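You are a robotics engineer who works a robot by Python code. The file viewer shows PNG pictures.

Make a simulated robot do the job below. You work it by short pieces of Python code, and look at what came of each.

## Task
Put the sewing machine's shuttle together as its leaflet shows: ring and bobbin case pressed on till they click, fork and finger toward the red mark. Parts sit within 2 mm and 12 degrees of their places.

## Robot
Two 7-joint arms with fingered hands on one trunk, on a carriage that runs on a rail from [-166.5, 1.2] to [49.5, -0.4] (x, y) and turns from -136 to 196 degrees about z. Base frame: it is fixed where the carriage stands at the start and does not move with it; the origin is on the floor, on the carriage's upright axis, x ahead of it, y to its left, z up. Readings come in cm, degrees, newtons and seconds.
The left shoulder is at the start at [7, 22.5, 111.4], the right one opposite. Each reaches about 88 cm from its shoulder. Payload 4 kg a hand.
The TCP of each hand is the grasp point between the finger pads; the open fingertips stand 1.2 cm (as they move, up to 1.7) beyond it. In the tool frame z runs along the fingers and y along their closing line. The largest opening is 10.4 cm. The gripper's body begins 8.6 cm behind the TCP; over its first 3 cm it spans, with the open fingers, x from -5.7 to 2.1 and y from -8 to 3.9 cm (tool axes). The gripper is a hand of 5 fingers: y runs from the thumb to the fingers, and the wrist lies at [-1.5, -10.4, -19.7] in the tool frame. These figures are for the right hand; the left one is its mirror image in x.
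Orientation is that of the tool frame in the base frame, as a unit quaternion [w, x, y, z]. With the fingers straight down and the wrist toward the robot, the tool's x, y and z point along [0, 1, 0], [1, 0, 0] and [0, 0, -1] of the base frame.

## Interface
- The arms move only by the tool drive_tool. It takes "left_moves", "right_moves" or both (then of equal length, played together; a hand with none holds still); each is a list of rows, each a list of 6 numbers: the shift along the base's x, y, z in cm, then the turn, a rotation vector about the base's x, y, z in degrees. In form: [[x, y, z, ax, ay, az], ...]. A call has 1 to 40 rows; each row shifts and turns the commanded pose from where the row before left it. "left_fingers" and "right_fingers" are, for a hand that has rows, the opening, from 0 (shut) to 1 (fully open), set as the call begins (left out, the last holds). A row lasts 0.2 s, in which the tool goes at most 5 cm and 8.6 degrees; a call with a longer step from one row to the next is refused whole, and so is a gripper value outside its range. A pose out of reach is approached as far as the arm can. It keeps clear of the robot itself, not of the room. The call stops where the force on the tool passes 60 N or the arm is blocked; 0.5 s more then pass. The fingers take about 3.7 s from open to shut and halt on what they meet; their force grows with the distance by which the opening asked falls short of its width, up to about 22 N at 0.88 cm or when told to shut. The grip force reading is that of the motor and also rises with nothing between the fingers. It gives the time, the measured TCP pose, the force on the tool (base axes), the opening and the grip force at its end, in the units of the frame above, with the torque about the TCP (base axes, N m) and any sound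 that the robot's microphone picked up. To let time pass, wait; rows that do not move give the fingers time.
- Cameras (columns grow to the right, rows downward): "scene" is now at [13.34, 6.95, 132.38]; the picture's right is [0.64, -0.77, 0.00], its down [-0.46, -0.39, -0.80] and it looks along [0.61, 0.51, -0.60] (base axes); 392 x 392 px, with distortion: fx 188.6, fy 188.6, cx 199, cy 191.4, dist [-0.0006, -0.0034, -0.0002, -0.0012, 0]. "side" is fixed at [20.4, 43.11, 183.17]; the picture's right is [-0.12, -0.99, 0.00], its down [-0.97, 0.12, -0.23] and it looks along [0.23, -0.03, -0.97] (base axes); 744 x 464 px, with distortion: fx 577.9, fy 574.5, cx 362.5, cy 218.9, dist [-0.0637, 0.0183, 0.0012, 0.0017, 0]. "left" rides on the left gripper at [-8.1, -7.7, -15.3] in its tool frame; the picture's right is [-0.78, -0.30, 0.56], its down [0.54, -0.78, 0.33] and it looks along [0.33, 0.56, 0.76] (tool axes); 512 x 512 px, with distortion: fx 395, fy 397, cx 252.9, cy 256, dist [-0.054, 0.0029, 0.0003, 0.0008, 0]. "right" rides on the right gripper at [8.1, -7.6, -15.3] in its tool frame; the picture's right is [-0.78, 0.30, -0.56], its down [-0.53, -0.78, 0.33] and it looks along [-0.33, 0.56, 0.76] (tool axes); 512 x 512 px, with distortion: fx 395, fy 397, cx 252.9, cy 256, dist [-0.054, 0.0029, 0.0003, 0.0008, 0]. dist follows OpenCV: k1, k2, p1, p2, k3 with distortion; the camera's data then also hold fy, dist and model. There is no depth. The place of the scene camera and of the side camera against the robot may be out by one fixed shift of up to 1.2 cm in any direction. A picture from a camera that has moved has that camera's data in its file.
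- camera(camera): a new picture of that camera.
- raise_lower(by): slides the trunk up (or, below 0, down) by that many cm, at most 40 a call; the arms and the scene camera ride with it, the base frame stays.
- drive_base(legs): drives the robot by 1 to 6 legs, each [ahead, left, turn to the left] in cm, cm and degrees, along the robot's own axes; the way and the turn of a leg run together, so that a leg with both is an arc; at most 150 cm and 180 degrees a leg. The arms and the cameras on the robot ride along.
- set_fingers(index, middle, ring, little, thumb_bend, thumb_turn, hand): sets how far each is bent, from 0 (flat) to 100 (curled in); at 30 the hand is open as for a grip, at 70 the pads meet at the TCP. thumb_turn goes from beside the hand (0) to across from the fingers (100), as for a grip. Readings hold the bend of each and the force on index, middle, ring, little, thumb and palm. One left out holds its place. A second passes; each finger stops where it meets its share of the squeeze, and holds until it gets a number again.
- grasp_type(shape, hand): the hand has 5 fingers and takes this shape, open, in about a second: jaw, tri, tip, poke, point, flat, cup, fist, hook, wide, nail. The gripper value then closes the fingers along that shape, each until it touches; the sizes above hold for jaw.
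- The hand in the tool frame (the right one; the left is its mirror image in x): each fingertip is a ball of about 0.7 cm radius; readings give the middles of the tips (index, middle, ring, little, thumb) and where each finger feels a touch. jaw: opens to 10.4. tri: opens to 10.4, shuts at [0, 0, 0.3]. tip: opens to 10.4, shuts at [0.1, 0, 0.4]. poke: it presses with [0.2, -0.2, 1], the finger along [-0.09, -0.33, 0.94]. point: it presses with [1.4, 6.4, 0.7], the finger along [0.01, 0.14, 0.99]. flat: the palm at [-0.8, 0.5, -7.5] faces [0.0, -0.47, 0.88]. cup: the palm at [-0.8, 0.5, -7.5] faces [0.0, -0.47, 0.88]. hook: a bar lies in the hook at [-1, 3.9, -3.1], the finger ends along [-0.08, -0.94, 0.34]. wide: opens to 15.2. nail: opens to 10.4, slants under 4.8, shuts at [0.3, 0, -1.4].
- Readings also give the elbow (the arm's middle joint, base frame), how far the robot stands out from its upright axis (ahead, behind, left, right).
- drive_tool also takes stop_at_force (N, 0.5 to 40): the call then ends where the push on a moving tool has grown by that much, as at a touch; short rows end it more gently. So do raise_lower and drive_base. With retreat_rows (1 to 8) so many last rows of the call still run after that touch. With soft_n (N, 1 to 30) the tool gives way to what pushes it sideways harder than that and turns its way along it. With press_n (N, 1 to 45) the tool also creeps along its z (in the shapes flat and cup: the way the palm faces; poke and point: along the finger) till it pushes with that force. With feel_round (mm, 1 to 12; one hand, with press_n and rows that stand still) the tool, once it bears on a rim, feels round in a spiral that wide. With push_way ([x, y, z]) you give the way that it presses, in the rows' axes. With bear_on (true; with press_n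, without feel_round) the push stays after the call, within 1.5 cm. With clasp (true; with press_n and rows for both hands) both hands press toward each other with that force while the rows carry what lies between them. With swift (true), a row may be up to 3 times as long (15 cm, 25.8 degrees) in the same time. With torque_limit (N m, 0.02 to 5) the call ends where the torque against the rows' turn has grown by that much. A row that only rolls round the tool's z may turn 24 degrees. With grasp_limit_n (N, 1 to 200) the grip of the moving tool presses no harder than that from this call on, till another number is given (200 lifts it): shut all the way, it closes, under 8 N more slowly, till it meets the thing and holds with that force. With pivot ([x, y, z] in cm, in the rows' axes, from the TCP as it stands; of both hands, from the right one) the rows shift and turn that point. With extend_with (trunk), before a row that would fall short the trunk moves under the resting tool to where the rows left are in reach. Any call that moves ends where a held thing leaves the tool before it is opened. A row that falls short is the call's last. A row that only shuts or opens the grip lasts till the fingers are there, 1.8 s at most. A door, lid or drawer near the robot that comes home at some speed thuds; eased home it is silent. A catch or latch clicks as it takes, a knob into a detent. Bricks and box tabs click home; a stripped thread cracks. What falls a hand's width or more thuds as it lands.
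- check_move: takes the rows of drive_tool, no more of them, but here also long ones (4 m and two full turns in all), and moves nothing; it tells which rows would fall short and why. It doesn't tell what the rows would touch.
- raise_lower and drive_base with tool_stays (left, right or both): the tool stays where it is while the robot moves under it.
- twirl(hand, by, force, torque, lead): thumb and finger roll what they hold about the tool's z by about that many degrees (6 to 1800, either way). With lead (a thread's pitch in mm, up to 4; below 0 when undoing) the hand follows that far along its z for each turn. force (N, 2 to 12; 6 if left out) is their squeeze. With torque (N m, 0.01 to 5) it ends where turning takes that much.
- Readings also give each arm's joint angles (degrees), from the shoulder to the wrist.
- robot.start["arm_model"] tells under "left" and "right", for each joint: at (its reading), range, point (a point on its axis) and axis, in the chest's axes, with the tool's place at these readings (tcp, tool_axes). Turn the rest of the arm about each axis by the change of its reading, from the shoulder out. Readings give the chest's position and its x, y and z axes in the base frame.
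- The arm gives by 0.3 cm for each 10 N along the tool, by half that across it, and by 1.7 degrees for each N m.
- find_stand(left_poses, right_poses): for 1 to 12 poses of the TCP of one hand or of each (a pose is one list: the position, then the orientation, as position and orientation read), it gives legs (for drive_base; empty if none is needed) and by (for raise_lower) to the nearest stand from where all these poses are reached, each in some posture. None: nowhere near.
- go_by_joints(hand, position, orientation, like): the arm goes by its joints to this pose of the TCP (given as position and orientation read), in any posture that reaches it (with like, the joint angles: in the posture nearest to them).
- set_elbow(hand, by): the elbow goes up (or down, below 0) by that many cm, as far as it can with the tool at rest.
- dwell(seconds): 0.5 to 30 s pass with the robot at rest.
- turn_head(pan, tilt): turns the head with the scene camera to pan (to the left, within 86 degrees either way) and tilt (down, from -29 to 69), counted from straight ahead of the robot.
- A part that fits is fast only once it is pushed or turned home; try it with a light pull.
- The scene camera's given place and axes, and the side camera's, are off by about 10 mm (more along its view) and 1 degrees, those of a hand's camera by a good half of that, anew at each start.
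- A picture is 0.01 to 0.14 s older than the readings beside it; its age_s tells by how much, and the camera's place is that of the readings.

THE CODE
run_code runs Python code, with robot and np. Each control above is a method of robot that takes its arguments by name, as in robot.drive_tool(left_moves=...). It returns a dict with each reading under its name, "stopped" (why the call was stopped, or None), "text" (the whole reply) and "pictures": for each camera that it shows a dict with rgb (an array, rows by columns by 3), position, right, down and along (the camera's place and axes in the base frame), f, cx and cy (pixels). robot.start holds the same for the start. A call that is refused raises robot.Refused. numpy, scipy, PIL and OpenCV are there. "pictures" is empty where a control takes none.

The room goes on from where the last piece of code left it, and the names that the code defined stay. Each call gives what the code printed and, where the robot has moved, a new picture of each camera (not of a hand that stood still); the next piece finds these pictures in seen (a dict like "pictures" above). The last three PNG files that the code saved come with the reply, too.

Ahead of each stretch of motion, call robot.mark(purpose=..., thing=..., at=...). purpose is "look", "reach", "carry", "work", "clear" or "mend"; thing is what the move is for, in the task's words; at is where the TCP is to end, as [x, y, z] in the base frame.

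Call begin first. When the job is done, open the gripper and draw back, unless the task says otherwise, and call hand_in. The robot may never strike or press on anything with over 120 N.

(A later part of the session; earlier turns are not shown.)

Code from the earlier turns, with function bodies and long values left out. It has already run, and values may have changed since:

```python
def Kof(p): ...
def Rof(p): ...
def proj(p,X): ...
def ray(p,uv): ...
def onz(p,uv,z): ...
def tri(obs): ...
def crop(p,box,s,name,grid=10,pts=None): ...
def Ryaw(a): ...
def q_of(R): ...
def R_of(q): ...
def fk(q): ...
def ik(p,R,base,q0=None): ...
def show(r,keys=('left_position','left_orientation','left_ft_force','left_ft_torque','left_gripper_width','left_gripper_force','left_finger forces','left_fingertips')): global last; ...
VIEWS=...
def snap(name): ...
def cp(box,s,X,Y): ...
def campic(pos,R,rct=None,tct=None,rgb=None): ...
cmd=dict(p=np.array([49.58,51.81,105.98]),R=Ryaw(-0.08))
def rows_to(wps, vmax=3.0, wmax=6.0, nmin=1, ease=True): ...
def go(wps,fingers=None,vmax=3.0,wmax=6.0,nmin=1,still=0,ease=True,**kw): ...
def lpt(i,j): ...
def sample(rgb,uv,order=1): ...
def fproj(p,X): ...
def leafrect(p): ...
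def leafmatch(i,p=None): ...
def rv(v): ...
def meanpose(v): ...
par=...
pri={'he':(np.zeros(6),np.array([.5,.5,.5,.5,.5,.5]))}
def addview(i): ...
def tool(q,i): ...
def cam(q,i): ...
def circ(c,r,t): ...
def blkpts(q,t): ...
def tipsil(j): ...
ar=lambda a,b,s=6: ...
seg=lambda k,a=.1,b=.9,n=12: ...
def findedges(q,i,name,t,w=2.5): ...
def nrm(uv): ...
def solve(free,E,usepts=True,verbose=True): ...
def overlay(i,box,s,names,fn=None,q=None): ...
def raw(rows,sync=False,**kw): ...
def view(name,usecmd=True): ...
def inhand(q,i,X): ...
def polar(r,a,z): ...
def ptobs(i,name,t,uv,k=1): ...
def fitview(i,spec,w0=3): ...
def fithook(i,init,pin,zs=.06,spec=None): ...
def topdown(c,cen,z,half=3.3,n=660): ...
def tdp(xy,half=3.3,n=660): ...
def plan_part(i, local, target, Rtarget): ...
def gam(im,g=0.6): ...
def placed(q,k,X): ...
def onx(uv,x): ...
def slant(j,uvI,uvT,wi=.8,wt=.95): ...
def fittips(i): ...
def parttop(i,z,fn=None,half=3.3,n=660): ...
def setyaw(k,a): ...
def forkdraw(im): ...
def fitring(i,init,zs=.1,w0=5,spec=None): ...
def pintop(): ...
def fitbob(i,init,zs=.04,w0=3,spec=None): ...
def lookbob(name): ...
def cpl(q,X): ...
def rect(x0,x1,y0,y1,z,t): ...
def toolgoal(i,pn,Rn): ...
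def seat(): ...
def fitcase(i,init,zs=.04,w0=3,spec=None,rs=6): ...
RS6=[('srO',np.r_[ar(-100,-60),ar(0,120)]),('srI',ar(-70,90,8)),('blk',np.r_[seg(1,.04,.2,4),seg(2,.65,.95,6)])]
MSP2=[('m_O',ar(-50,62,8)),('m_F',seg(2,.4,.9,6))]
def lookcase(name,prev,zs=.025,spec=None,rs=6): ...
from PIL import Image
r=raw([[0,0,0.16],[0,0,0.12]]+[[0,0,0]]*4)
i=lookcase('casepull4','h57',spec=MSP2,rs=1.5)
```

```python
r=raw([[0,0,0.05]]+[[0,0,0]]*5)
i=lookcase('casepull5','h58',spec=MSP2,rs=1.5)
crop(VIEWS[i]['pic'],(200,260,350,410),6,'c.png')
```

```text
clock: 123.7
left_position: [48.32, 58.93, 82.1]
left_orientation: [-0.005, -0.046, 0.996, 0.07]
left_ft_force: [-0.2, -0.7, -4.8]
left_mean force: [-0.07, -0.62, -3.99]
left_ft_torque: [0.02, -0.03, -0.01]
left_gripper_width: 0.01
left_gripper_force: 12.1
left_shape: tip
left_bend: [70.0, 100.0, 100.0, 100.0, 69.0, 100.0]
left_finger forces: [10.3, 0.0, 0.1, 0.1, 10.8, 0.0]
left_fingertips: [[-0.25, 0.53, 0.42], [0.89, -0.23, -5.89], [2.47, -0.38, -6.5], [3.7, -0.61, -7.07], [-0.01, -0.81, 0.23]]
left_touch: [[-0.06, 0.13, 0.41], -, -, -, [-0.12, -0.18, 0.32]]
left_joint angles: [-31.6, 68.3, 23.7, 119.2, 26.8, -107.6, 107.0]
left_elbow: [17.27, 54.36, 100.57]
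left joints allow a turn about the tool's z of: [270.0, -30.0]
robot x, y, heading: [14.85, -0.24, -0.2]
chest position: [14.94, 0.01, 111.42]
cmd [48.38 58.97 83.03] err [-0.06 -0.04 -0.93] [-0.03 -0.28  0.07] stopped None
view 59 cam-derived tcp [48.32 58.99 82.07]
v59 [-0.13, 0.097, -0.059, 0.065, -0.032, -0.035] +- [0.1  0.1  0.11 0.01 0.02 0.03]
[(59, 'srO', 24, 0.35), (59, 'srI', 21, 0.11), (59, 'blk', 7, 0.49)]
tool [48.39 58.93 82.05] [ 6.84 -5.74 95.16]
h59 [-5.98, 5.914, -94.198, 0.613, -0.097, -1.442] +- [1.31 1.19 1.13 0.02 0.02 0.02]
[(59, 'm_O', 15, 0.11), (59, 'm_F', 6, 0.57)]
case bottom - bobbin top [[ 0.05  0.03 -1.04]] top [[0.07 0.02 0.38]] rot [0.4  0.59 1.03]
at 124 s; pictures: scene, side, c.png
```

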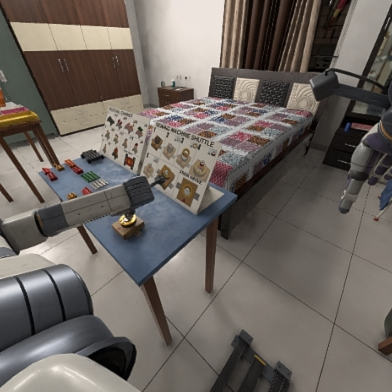

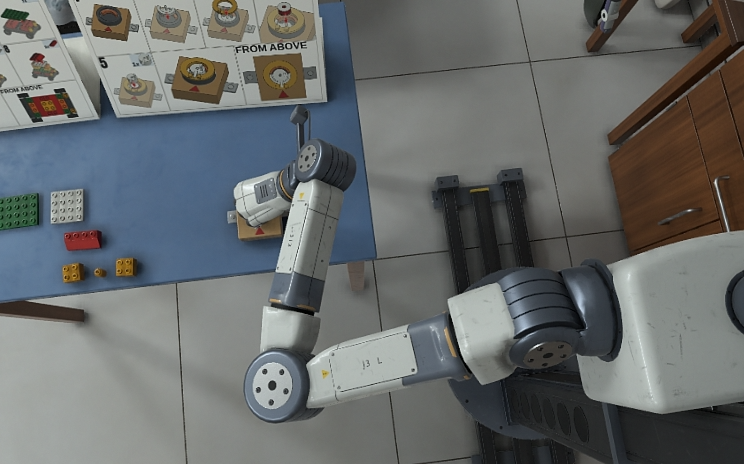

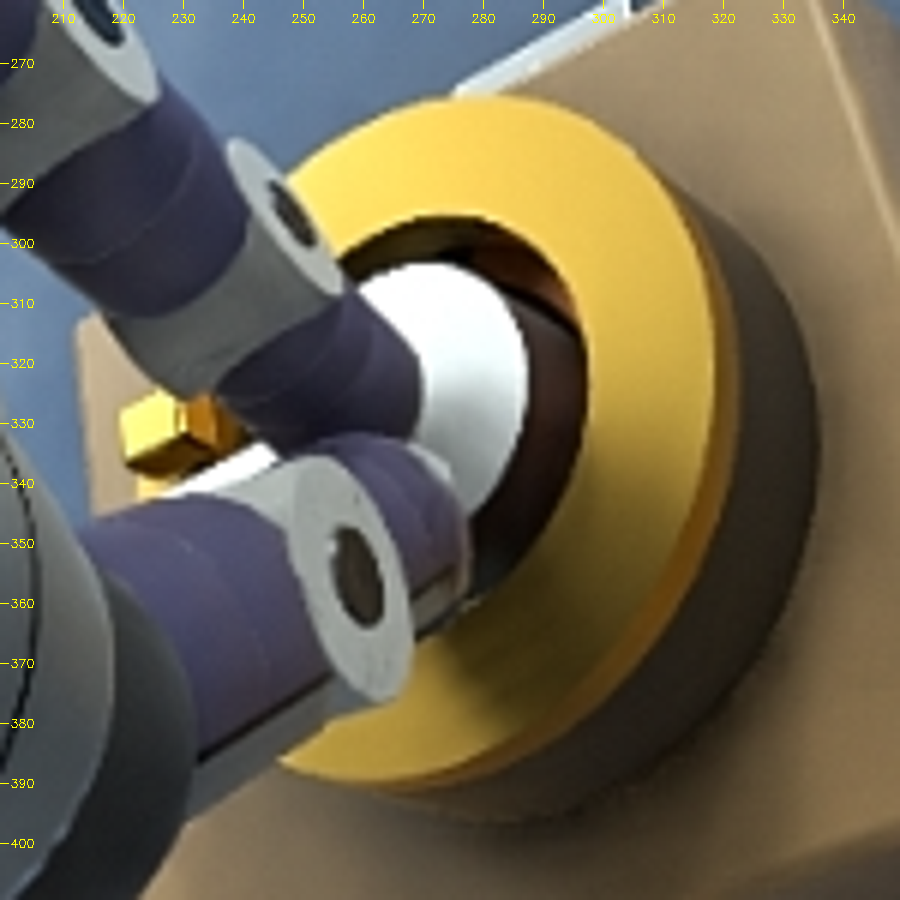

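```python
robot.mark(purpose='clear',thing='bobbin case',at=[48.35,58.93,87.5])
cmd['p'][2]=82.2
r=raw([[0,0,-0.15],[0,0,0],[0,0,0]],left_fingers=0.1)
if 'pop' not in r['text'] and r['left_gripper_width']>0.6:
    r=raw([[0,0,0.4],[0,0,0.8],[0,0,1.4],[0,0,1.8],[0,0,1.1]])
i=view('done1',usecmd=False)
crop(VIEWS[i]['pic'],(250,280,400,430),6,'c.png')
```

```text
clock: 124.8
left_position: [48.5, 58.87, 82.1]
left_orientation: [-0.005, -0.046, 0.996, 0.071]
left_ft_force: [-0.7, 0.0, -0.1]
left_mean force: [0.18, 0.16, -0.24]
left_ft_torque: [0.0, 0.0, 0.02]
left_gripper_width: 1.09
left_gripper_force: 0.0
left_shape: tip
left_bend: [65.0, 98.0, 99.0, 100.0, 66.0, 100.0]
left_finger forces: [0.1, 0.0, 0.0, 0.0, 0.0, 0.0]
left_fingertips: [[-0.12, 1.2, 0.43], [0.83, -0.31, -5.52], [2.48, -0.67, -6.06], [3.67, -0.68, -6.84], [-0.01, -1.31, 0.23]]
left_joint angles: [-31.6, 68.3, 23.7, 119.1, 26.7, -107.5, 107.0]
left_elbow: [17.27, 54.36, 100.57]
left joints allow a turn about the tool's z of: [270.0, -30.0]
robot x, y, heading: [14.85, -0.24, -0.2]
chest position: [14.91, -0.03, 111.43]
cmd [48.38 58.97 82.05] err [ 0.12 -0.1   0.05] [ 0.09 -0.28  0.07] stopped None
clock: 126.4
left_position: [48.45, 59.04, 87.6]
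left_orientation: [-0.005, -0.046, 0.996, 0.07]
left_ft_force: [0.1, -0.3, -0.2]
left_ft_torque: [0.04, 0.02, -0.02]
left_gripper_width: 1.21
left_gripper_force: 0.1
left_shape: tip
left_bend: [65.0, 93.0, 95.0, 96.0, 65.0, 100.0]
left_finger forces: [0.0, 0.0, 0.1, 0.1, 0.0, 0.0]
left_fingertips: [[-0.12, 1.2, 0.43], [0.79, -0.39, -4.66], [2.5, -0.71, -5.58], [3.72, -0.86, -6.24], [-0.01, -1.31, 0.23]]
left_joint angles: [-31.6, 69.7, 32.7, 121.7, 30.6, -113.7, 101.9]
left_elbow: [17.74, 54.86, 101.43]
left joints allow a turn about the tool's z of: [270.0, -20.0]
robot x, y, heading: [14.85, -0.24, -0.2]
chest position: [14.91, -0.03, 111.46]
cmd [48.38 58.97 87.55] err [0.07 0.07 0.05] [-0.03 -0.28  0.07] stopped None
view 60 cam-derived tcp [48.3  58.9  87.55]
at 126 s; pictures: scene, left, side, c.png
```

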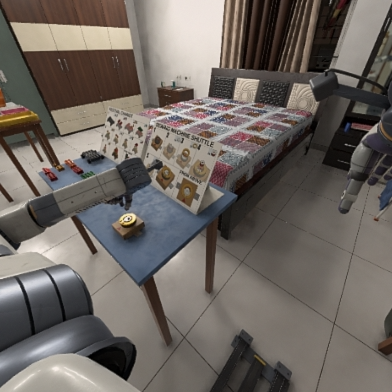

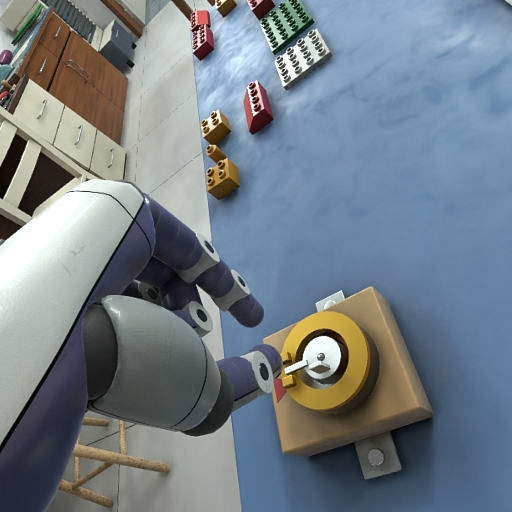

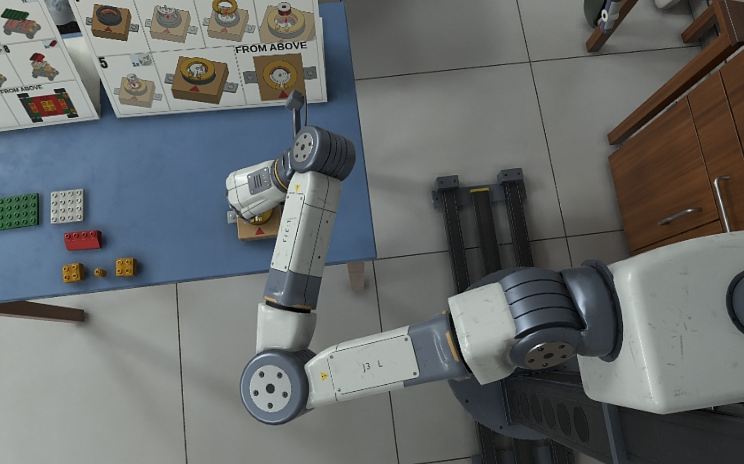

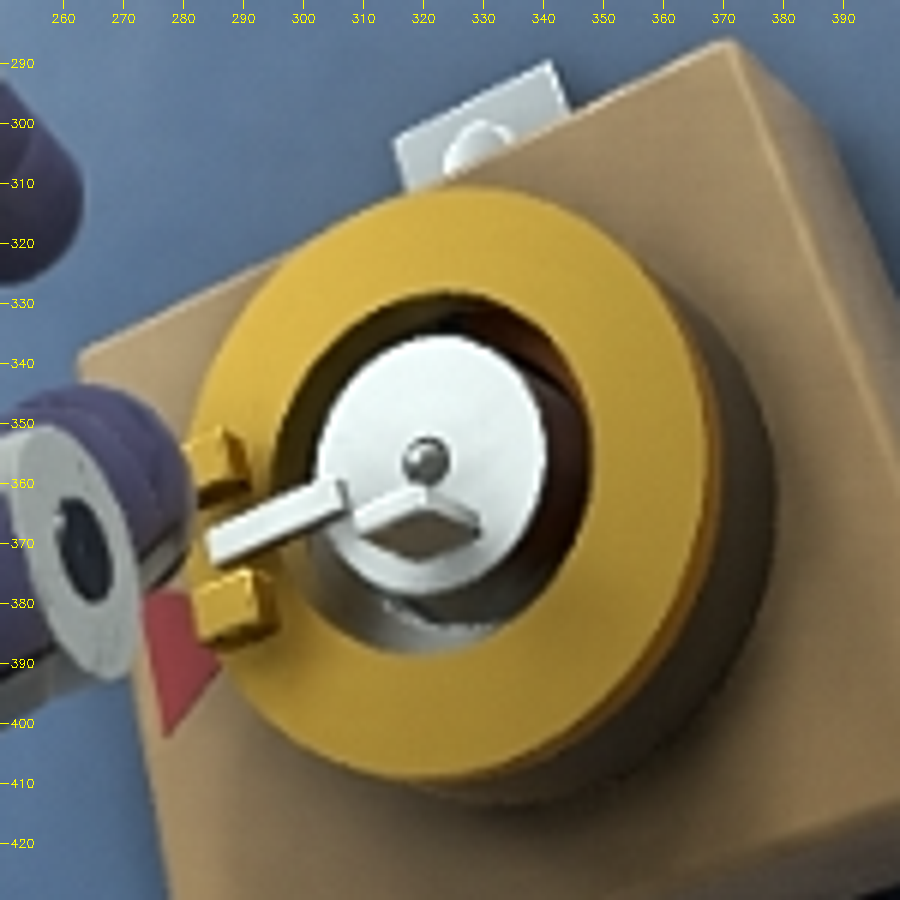

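```python
pri['v%d'%i]=(np.zeros(6),np.array([.12]*3+[.08]*3))
fitview(i,RS6,3)
for k,v in enumerate(VIEWS): print(k,v.get('name'),np.round(v['pic']['position'],1))
```

```text
v60 [-0.154, 0.136, -0.084, 0.02, -0.01, -0.014] +- [0.1  0.1  0.11 0.01 0.02 0.03]
[(60, 'srO', 27, 0.35), (60, 'srI', 21, 0.08), (60, 'blk', 10, 0.22)]
tool [48.39 58.96 87.56] [ 6.85 -5.73 95.12]
0 start [ 27.1  43.8 121.3]
1 v1 [ 41.8  43.6 121.3]
2 v2 [ 44.6  40.4 109.4]
3 v3 [48.6 37.3 97.7]
4 v4 [48.9 37.9 93.4]
5 v5 [48.8 37.7 93.1]
6 v6 [48.8 37.9 96.3]
7 v7 [41.5 50.9 98.1]
8 v8 [41.1 50.9 96.8]
9 v9 [40.1 54.1 97.8]
10 v10 [40.9 53.5 97.6]
11 v11 [40.6 54.1 97.6]
12 v12 [40.6 54.1 97.1]
13 v13 [ 41.6  52.  101.2]
14 v14 [53.4 58.2 95.5]
15 v15 [53.5 58.  92.4]
16 v16 [53.6 58.  92.5]
17 v17 [53.3 58.2 94.6]
18 v18 [53.3 58.2 94.6]
19 v19 [53.1 58.2 92.3]
20 v20 [52.8 58.2 92.3]
21 v21 [52.9 58.2 92.3]
22 v22 [53.2 58.1 93.2]
23 v23 [60.2 55.3 94.2]
24 v24 [60.2 55.3 92.6]
25 v25 [60.2 55.5 91.3]
26 v26 [60.4 55.6 91.3]
27 v27 [60.3 55.4 92.6]
28 v28 [60.3 55.4 92.6]
29 v29 [46.2 50.7 97.5]
30 v30 [46.4 50.9 96.8]
31 v31 [46.2 50.6 96.4]
32 v32 [46.2 50.6 96.5]
33 v33 [46.2 50.7 96.7]
34 v34 [45.9 49.7 99.8]
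35 v35 [38.4 56.1 95.5]
36 v36 [38.4 56.4 92.6]
37 v37 [38.4 56.4 92.6]
38 v38 [38.5 56.4 94.8]
39 v39 [50.2 48.8 98. ]
40 v40 [50.5 48.8 97.7]
41 v41 [50.4 49.  97.1]
42 v42 [50.3 48.7 97.1]
43 v43 [67.6 76.8 96.3]
44 v44 [68.8 75.3 92.9]
45 v45 [68.8 75.3 92.9]
46 v46 [68.8 75.3 95.1]
47 v47 [57.4 50.4 98.1]
48 v48 [57.3 50.  97.3]
49 v49 [57.2 49.9 96.6]
50 v50 [57.2 49.9 96. ]
51 casepress [57.3 49.8 95.9]
52 casepull [57.3 50.  96. ]
53 casepull2 [57.4 49.9 96.2]
54 caselift [57.4 50.  96.9]
55 casedown2 [57.4 49.9 96.1]
56 casepress2 [57.3 49.8 95.8]
57 casepull3 [57.4 49.9 95.9]
58 casepull4 [57.4 50.  96.1]
59 casepull5 [57.4 50.  96.1]
60 done1 [ 57.3  50.  101.6]
at 126 s; pictures: none, as the robot has not moved
```

```python
import cv2
def grid(im):
    im=im.copy();n=im.shape[0];cv2.line(im,(n//2,0),(n//2,n),(0,255,0),1);cv2.line(im,(0,n//2),(n,n//2),(0,255,0),1)
    cv2.circle(im,(n//2,n//2),127,(255,0,255),1);return im
f=lambda X:placed(par,'sr',X)
print(f(np.array([[0,0,0.],[0,0,.4],[1,0,0]])))
ztop=80.6-f(np.array([[0,0,0.]]))[0,2];print(ztop)
ims=[grid(gam(parttop(k,z,fn=f),.55)) for k,z in ((60,ztop),(60,ztop-0.6),(47,ztop-0.6),(34,ztop-0.6))]
Image.fromarray(np.vstack([np.hstack(ims[:2]),np.hstack(ims[2:])])).save('t.png')
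s=robot.camera(camera='side')['pictures']['side']
crop(s,(160,40,330,115),6,'leaf.png')
```

```text
[[48.39 59.68 80.6 ]
 [48.38 59.68 81.  ]
 [49.39 59.68 80.6 ]]
0.004439688678090192
at 126 s; pictures: t.png, leaf.png
```

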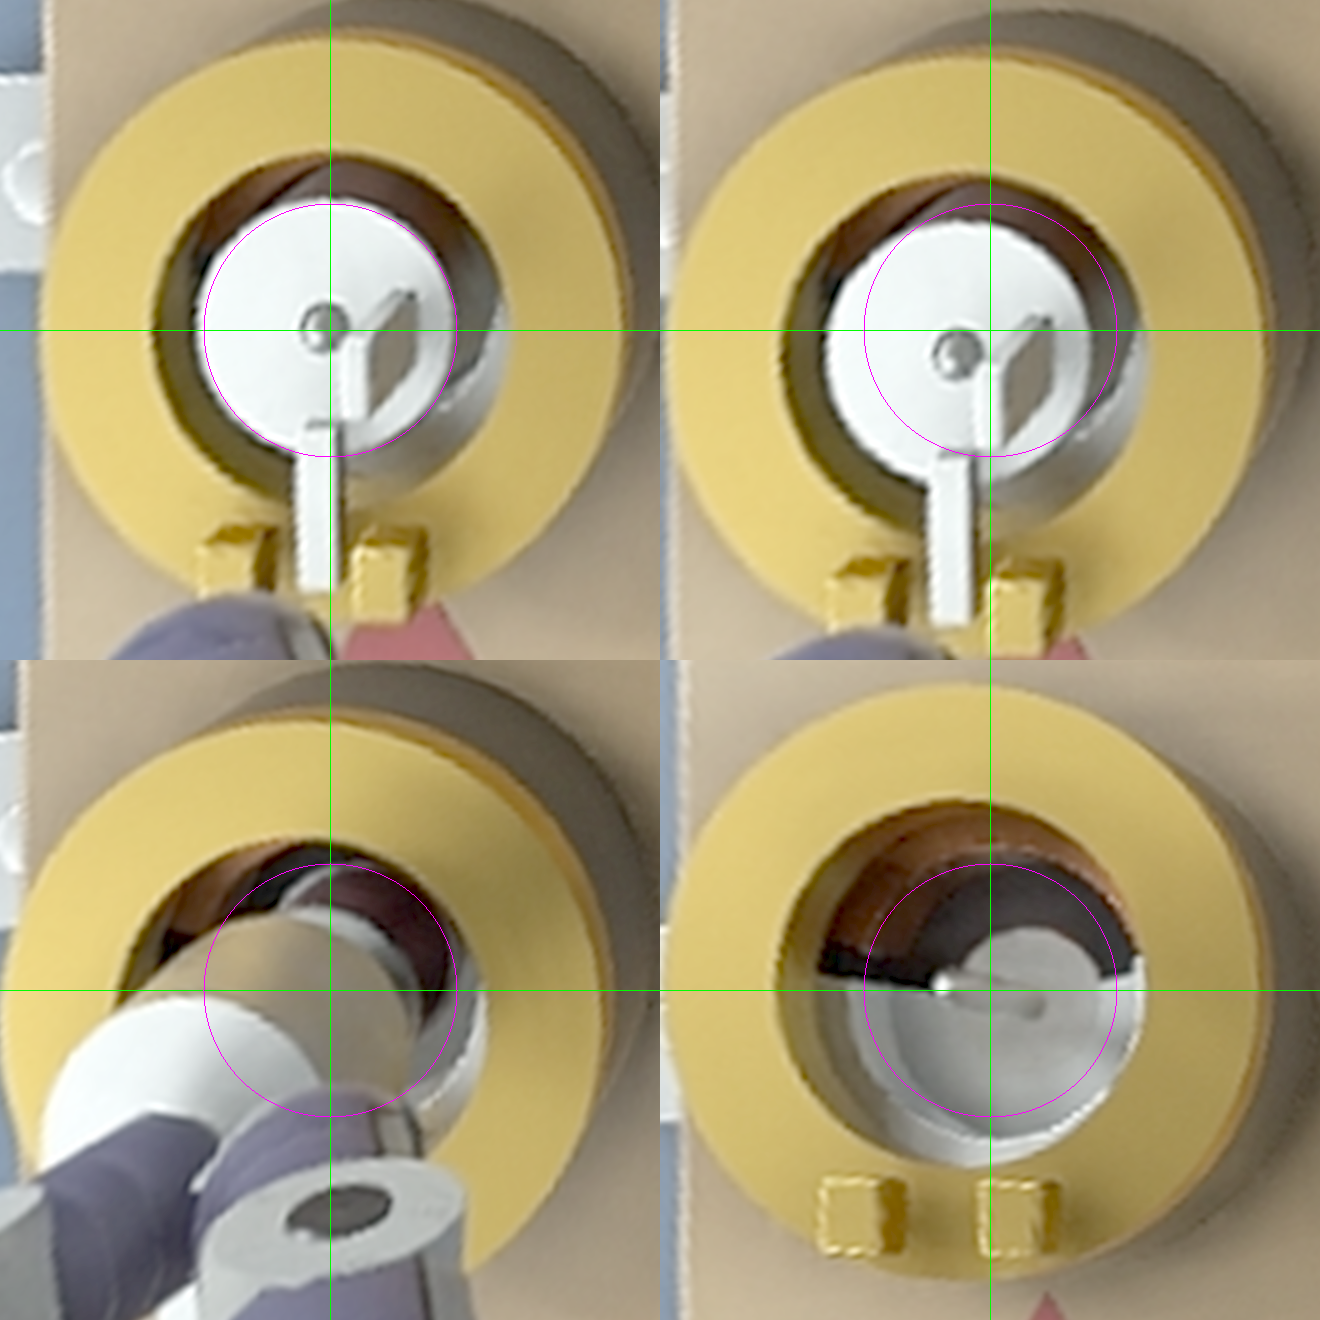

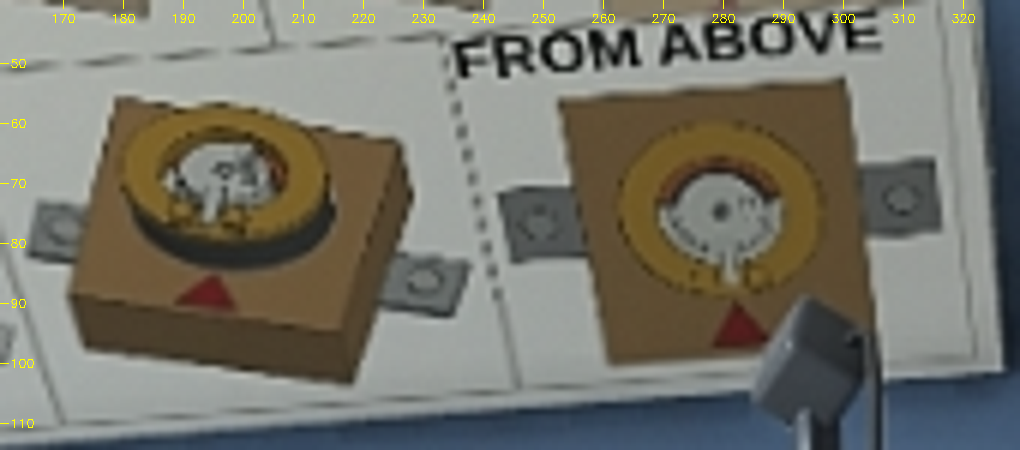

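```python
tgt=np.array([46.0,45.0,96.0])
rows=rows_to([(tgt,cmd['R'])],3.0,6.0,1,True)
c=robot.check_move(left_moves=rows);print(c['text'])
```

```text
left hand would fall short: row 4, 5, 6, 7, 8 (row 4: joint 1, 6 at its end (1 is at the shoulder); short by 1.9 cm and 1.0 degrees; another posture of the arm reaches the last pose; with extend_with the robot looks for a place from which the rows are in reach)
left fingertips at the last pose, as now bent (base frame): [[46.0, 46.2, 95.7], [45.3, 43.8, 100.6], [43.7, 43.2, 101.4], [42.5, 42.9, 102.0], [46.1, 43.7, 95.6]]
at 126 s; pictures: scene, side
```

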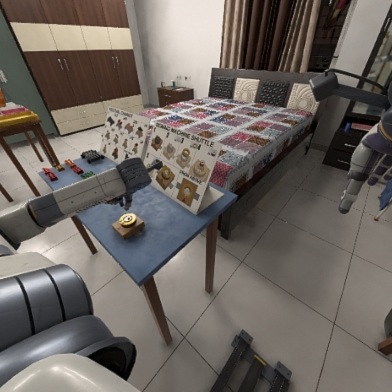

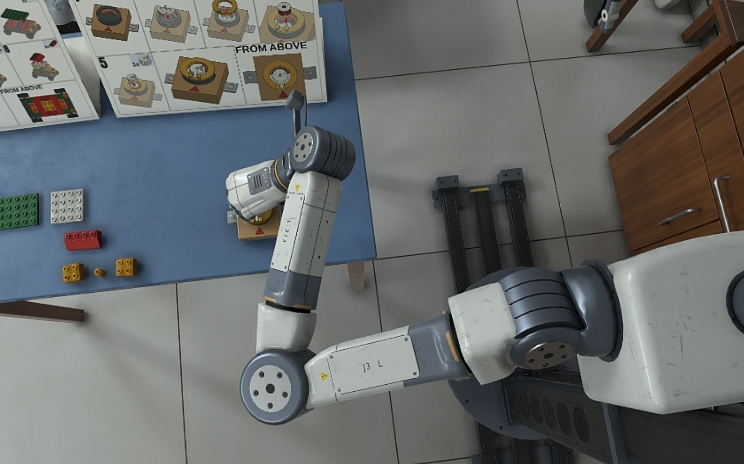

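```python
for tgt,yaw in (([46,45,96],50),([46,46,96],35),([44,48,97],45)):
    R=rv([0,0,yaw-95])@cmd['R']
    rows=rows_to([(np.array(tgt,float),R)],3.0,6.0,1,True)
    c=robot.check_move(left_moves=rows);print(tgt,yaw,len(rows),c['text'][:200])
```

```text
[46, 45, 96] 50 10 left hand would fall short: row 7, 8, 9, 10 (row 7: joint 4 at its end (1 is at the shoulder); short by 1.6 cm and 4.0 degrees; the last pose is in reach with the trunk moved by -15.0 cm; with extend_
[46, 46, 96] 35 14 left hand would fall short: row 9, 10, 11, 12, 13, 14 (row 9: joint 4 at its end (1 is at the shoulder); short by 0.4 cm and 1.0 degrees; the last pose is in reach with the trunk moved by -10.0 cm; wi
[44, 48, 97] 45 11 left hand would fall short: row 8, 9, 10, 11 (row 8: joint 4 at its end (1 is at the shoulder); short by 1.6 cm and 5.0 degrees; the last pose is in reach with the trunk moved by -10.0 cm; with extend
at 126 s; pictures: scene, side
```

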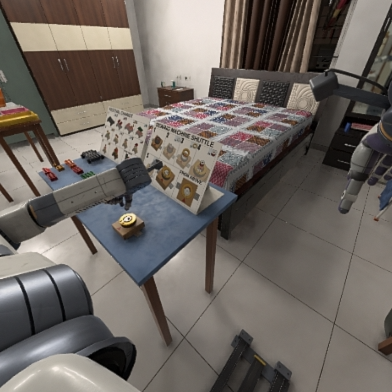

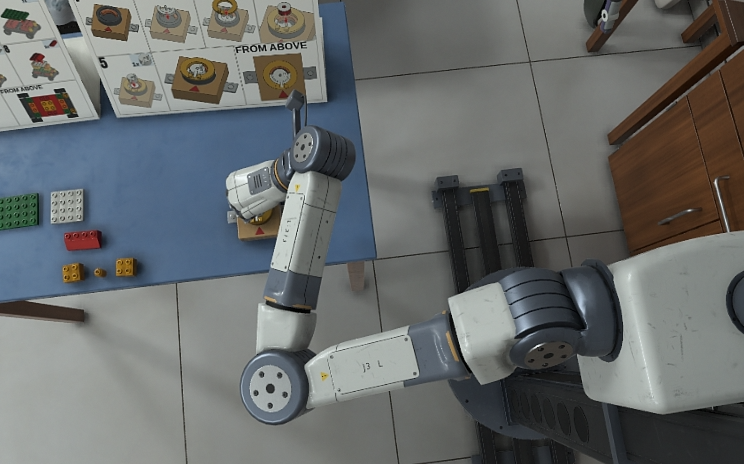

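```python
for tgt,yaw,pitch in (([48,50,97],60,20),([48,52,98],70,20),([48,54,99],70,15),([48,50,98],45,20)):
    R=rv([0,0,yaw-95])@rv([pitch,0,0])@cmd['R']
    rows=rows_to([(np.array(tgt,float),R)],3.0,6.0,1,True)
    c=robot.check_move(left_moves=rows);print(tgt,yaw,len(rows),c['text'][:200])
```

```text
[48, 50, 97] 60 9 left hand would fall short: row 6, 7, 8, 9 (row 6: joint 4 at its end (1 is at the shoulder); short by 0.4 cm and 1.0 degrees; the last pose is in reach with the trunk moved by 15.0 cm; with extend_wi
[48, 52, 98] 70 7 left hand would fall short: row 6, 7 (row 6: joint 4, 6 at its end (1 is at the shoulder); short by 1.0 cm and 2.0 degrees; the last pose is in reach with the trunk moved by 10.0 cm; with extend_with 
[48, 54, 99] 70 7 every row is in reach
left fingertips at the last pose, as now bent (base frame): [[48.5, 55.1, 99.1], [46.4, 52.1, 103.1], [44.6, 52.1, 103.8], [43.4, 52.2, 104.3], [47.6, 52.9, 98.3]]
[48, 50, 98] 45 12 left hand would fall short: row 8, 9, 10, 11, 12 (row 8: joint 4 at its end (1 is at the shoulder); short by 1.5 cm and 5.0 degrees; the last pose is in reach with the trunk moved by 15.0 cm; with ext
at 126 s; pictures: scene, side
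```

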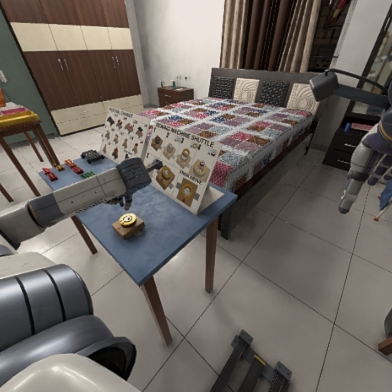

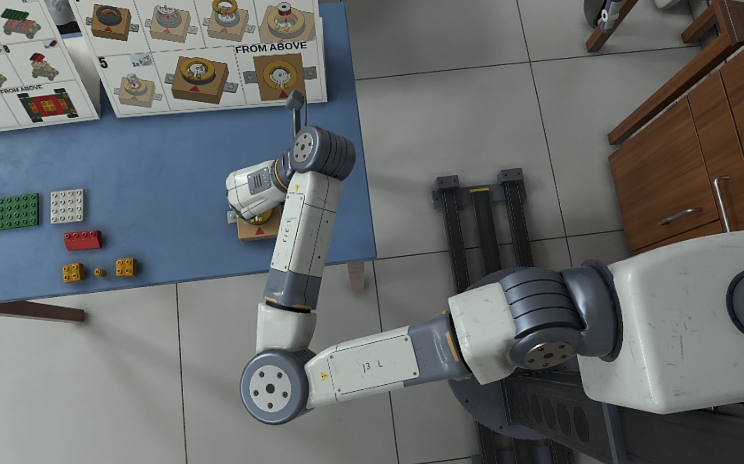

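```python
for tgt,yaw,pitch in (([48,56,97],75,0),([48,57,97],72,5),([48,56,98],70,8),([48,54,99],70,15)):
    R=rv([0,0,yaw-95])@rv([pitch,0,0])@cmd['R']
    rows=rows_to([(np.array(tgt,float),R)],3.0,6.0,1,True)
    c=robot.check_move(left_moves=rows);print(tgt,yaw,len(rows),c['text'][:60])
    if c['text'].startswith('every row'): break
robot.mark(purpose='clear',thing='bobbin case',at=[float(x) for x in tgt])
r=go([(np.array(tgt,float),R)],fingers=0.55)
i=view('done2',usecmd=False)
uv=fproj(cam(par,i),np.array([[48.39,59.69,80.4]]))[0];print(uv)
u,v=int(uv[0]),int(uv[1])
crop(VIEWS[i]['pic'],(u-50,v-50,u+50,v+50),9,'c.png')
```

```text
[48, 56, 97] 75 5 every row is in reach
left fingertips at the last pose, as n
clock: 127.8
left_position: [48.04, 55.99, 97.0]
left_orientation: [0.007, 0.129, 0.989, 0.071]
left_ft_force: [-0.4, -0.7, -0.4]
left_ft_torque: [0.01, 0.0, 0.02]
left_gripper_width: 5.57
left_gripper_force: 0.1
left_shape: tip
left_bend: [48.0, 93.0, 95.0, 96.0, 50.0, 100.0]
left_finger forces: [0.0, 0.0, 0.0, 0.0, 0.0, 0.0]
left_fingertips: [[0.06, 3.5, 0.34], [0.79, -0.39, -4.66], [2.5, -0.71, -5.58], [3.72, -0.86, -6.24], [-0.03, -3.56, 0.27]]
left_joint angles: [-35.2, 67.9, 55.4, 132.6, 38.1, -115.3, 78.6]
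left_elbow: [15.96, 54.61, 101.59]
left joints allow a turn about the tool's z of: [180.0, -10.0]
robot x, y, heading: [14.85, -0.24, -0.2]
chest position: [15.0, -0.06, 111.31]
cmd [48. 56. 97.] err [ 0.04 -0.01  0.  ] [ 0.02 -0.24 -0.08] stopped None
view 61 cam-derived tcp [47.93 55.92 96.97]
[359.07 358.43]
at 128 s; pictures: scene, left, side, c.png
```

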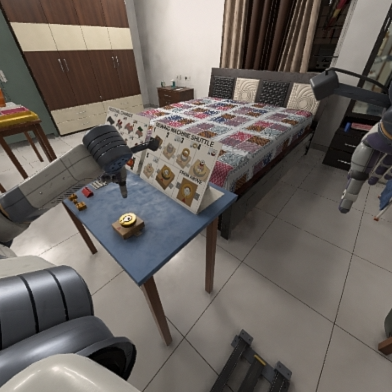

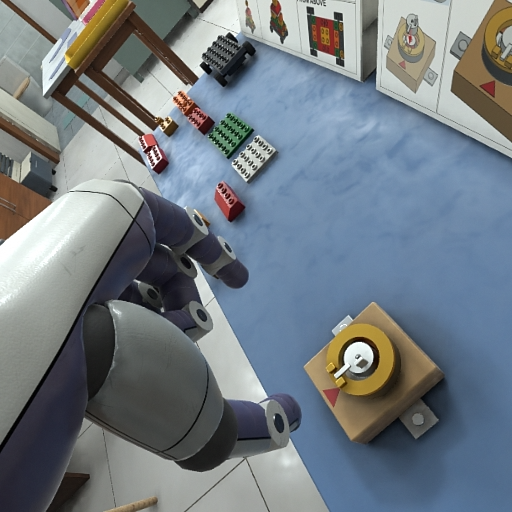

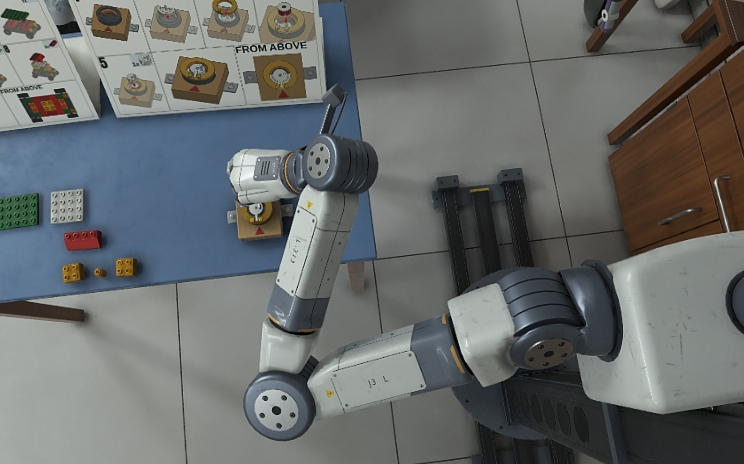

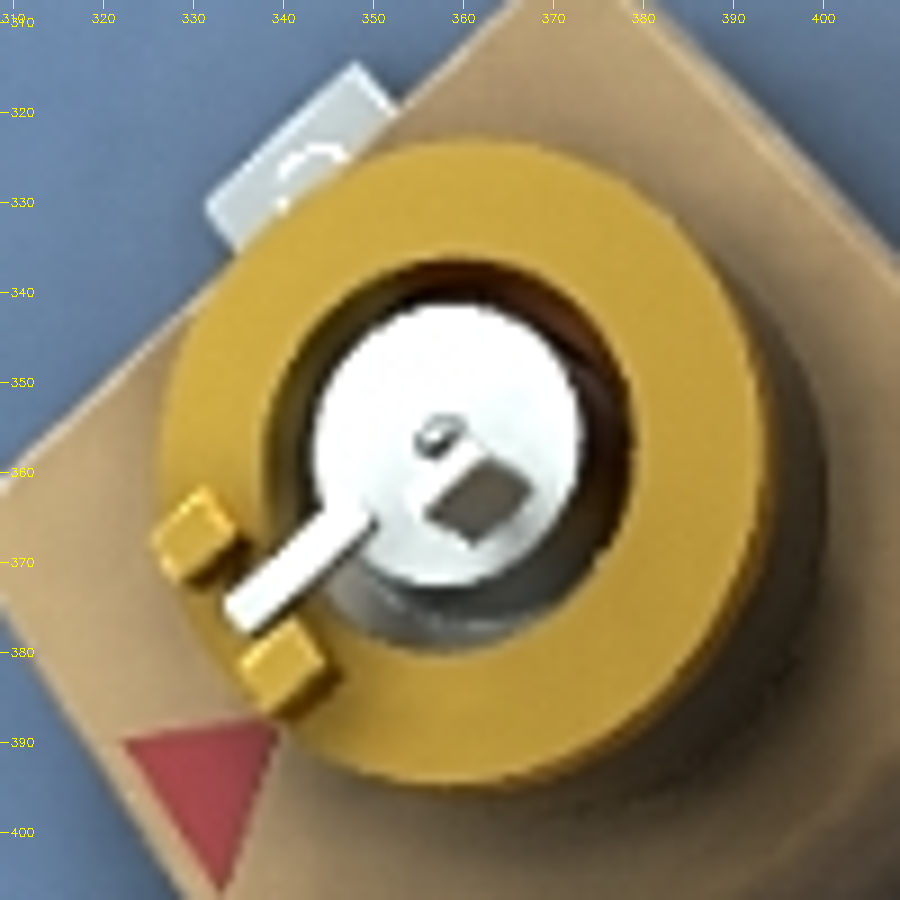

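Request:
hand_in()

```text
Handed in.
```

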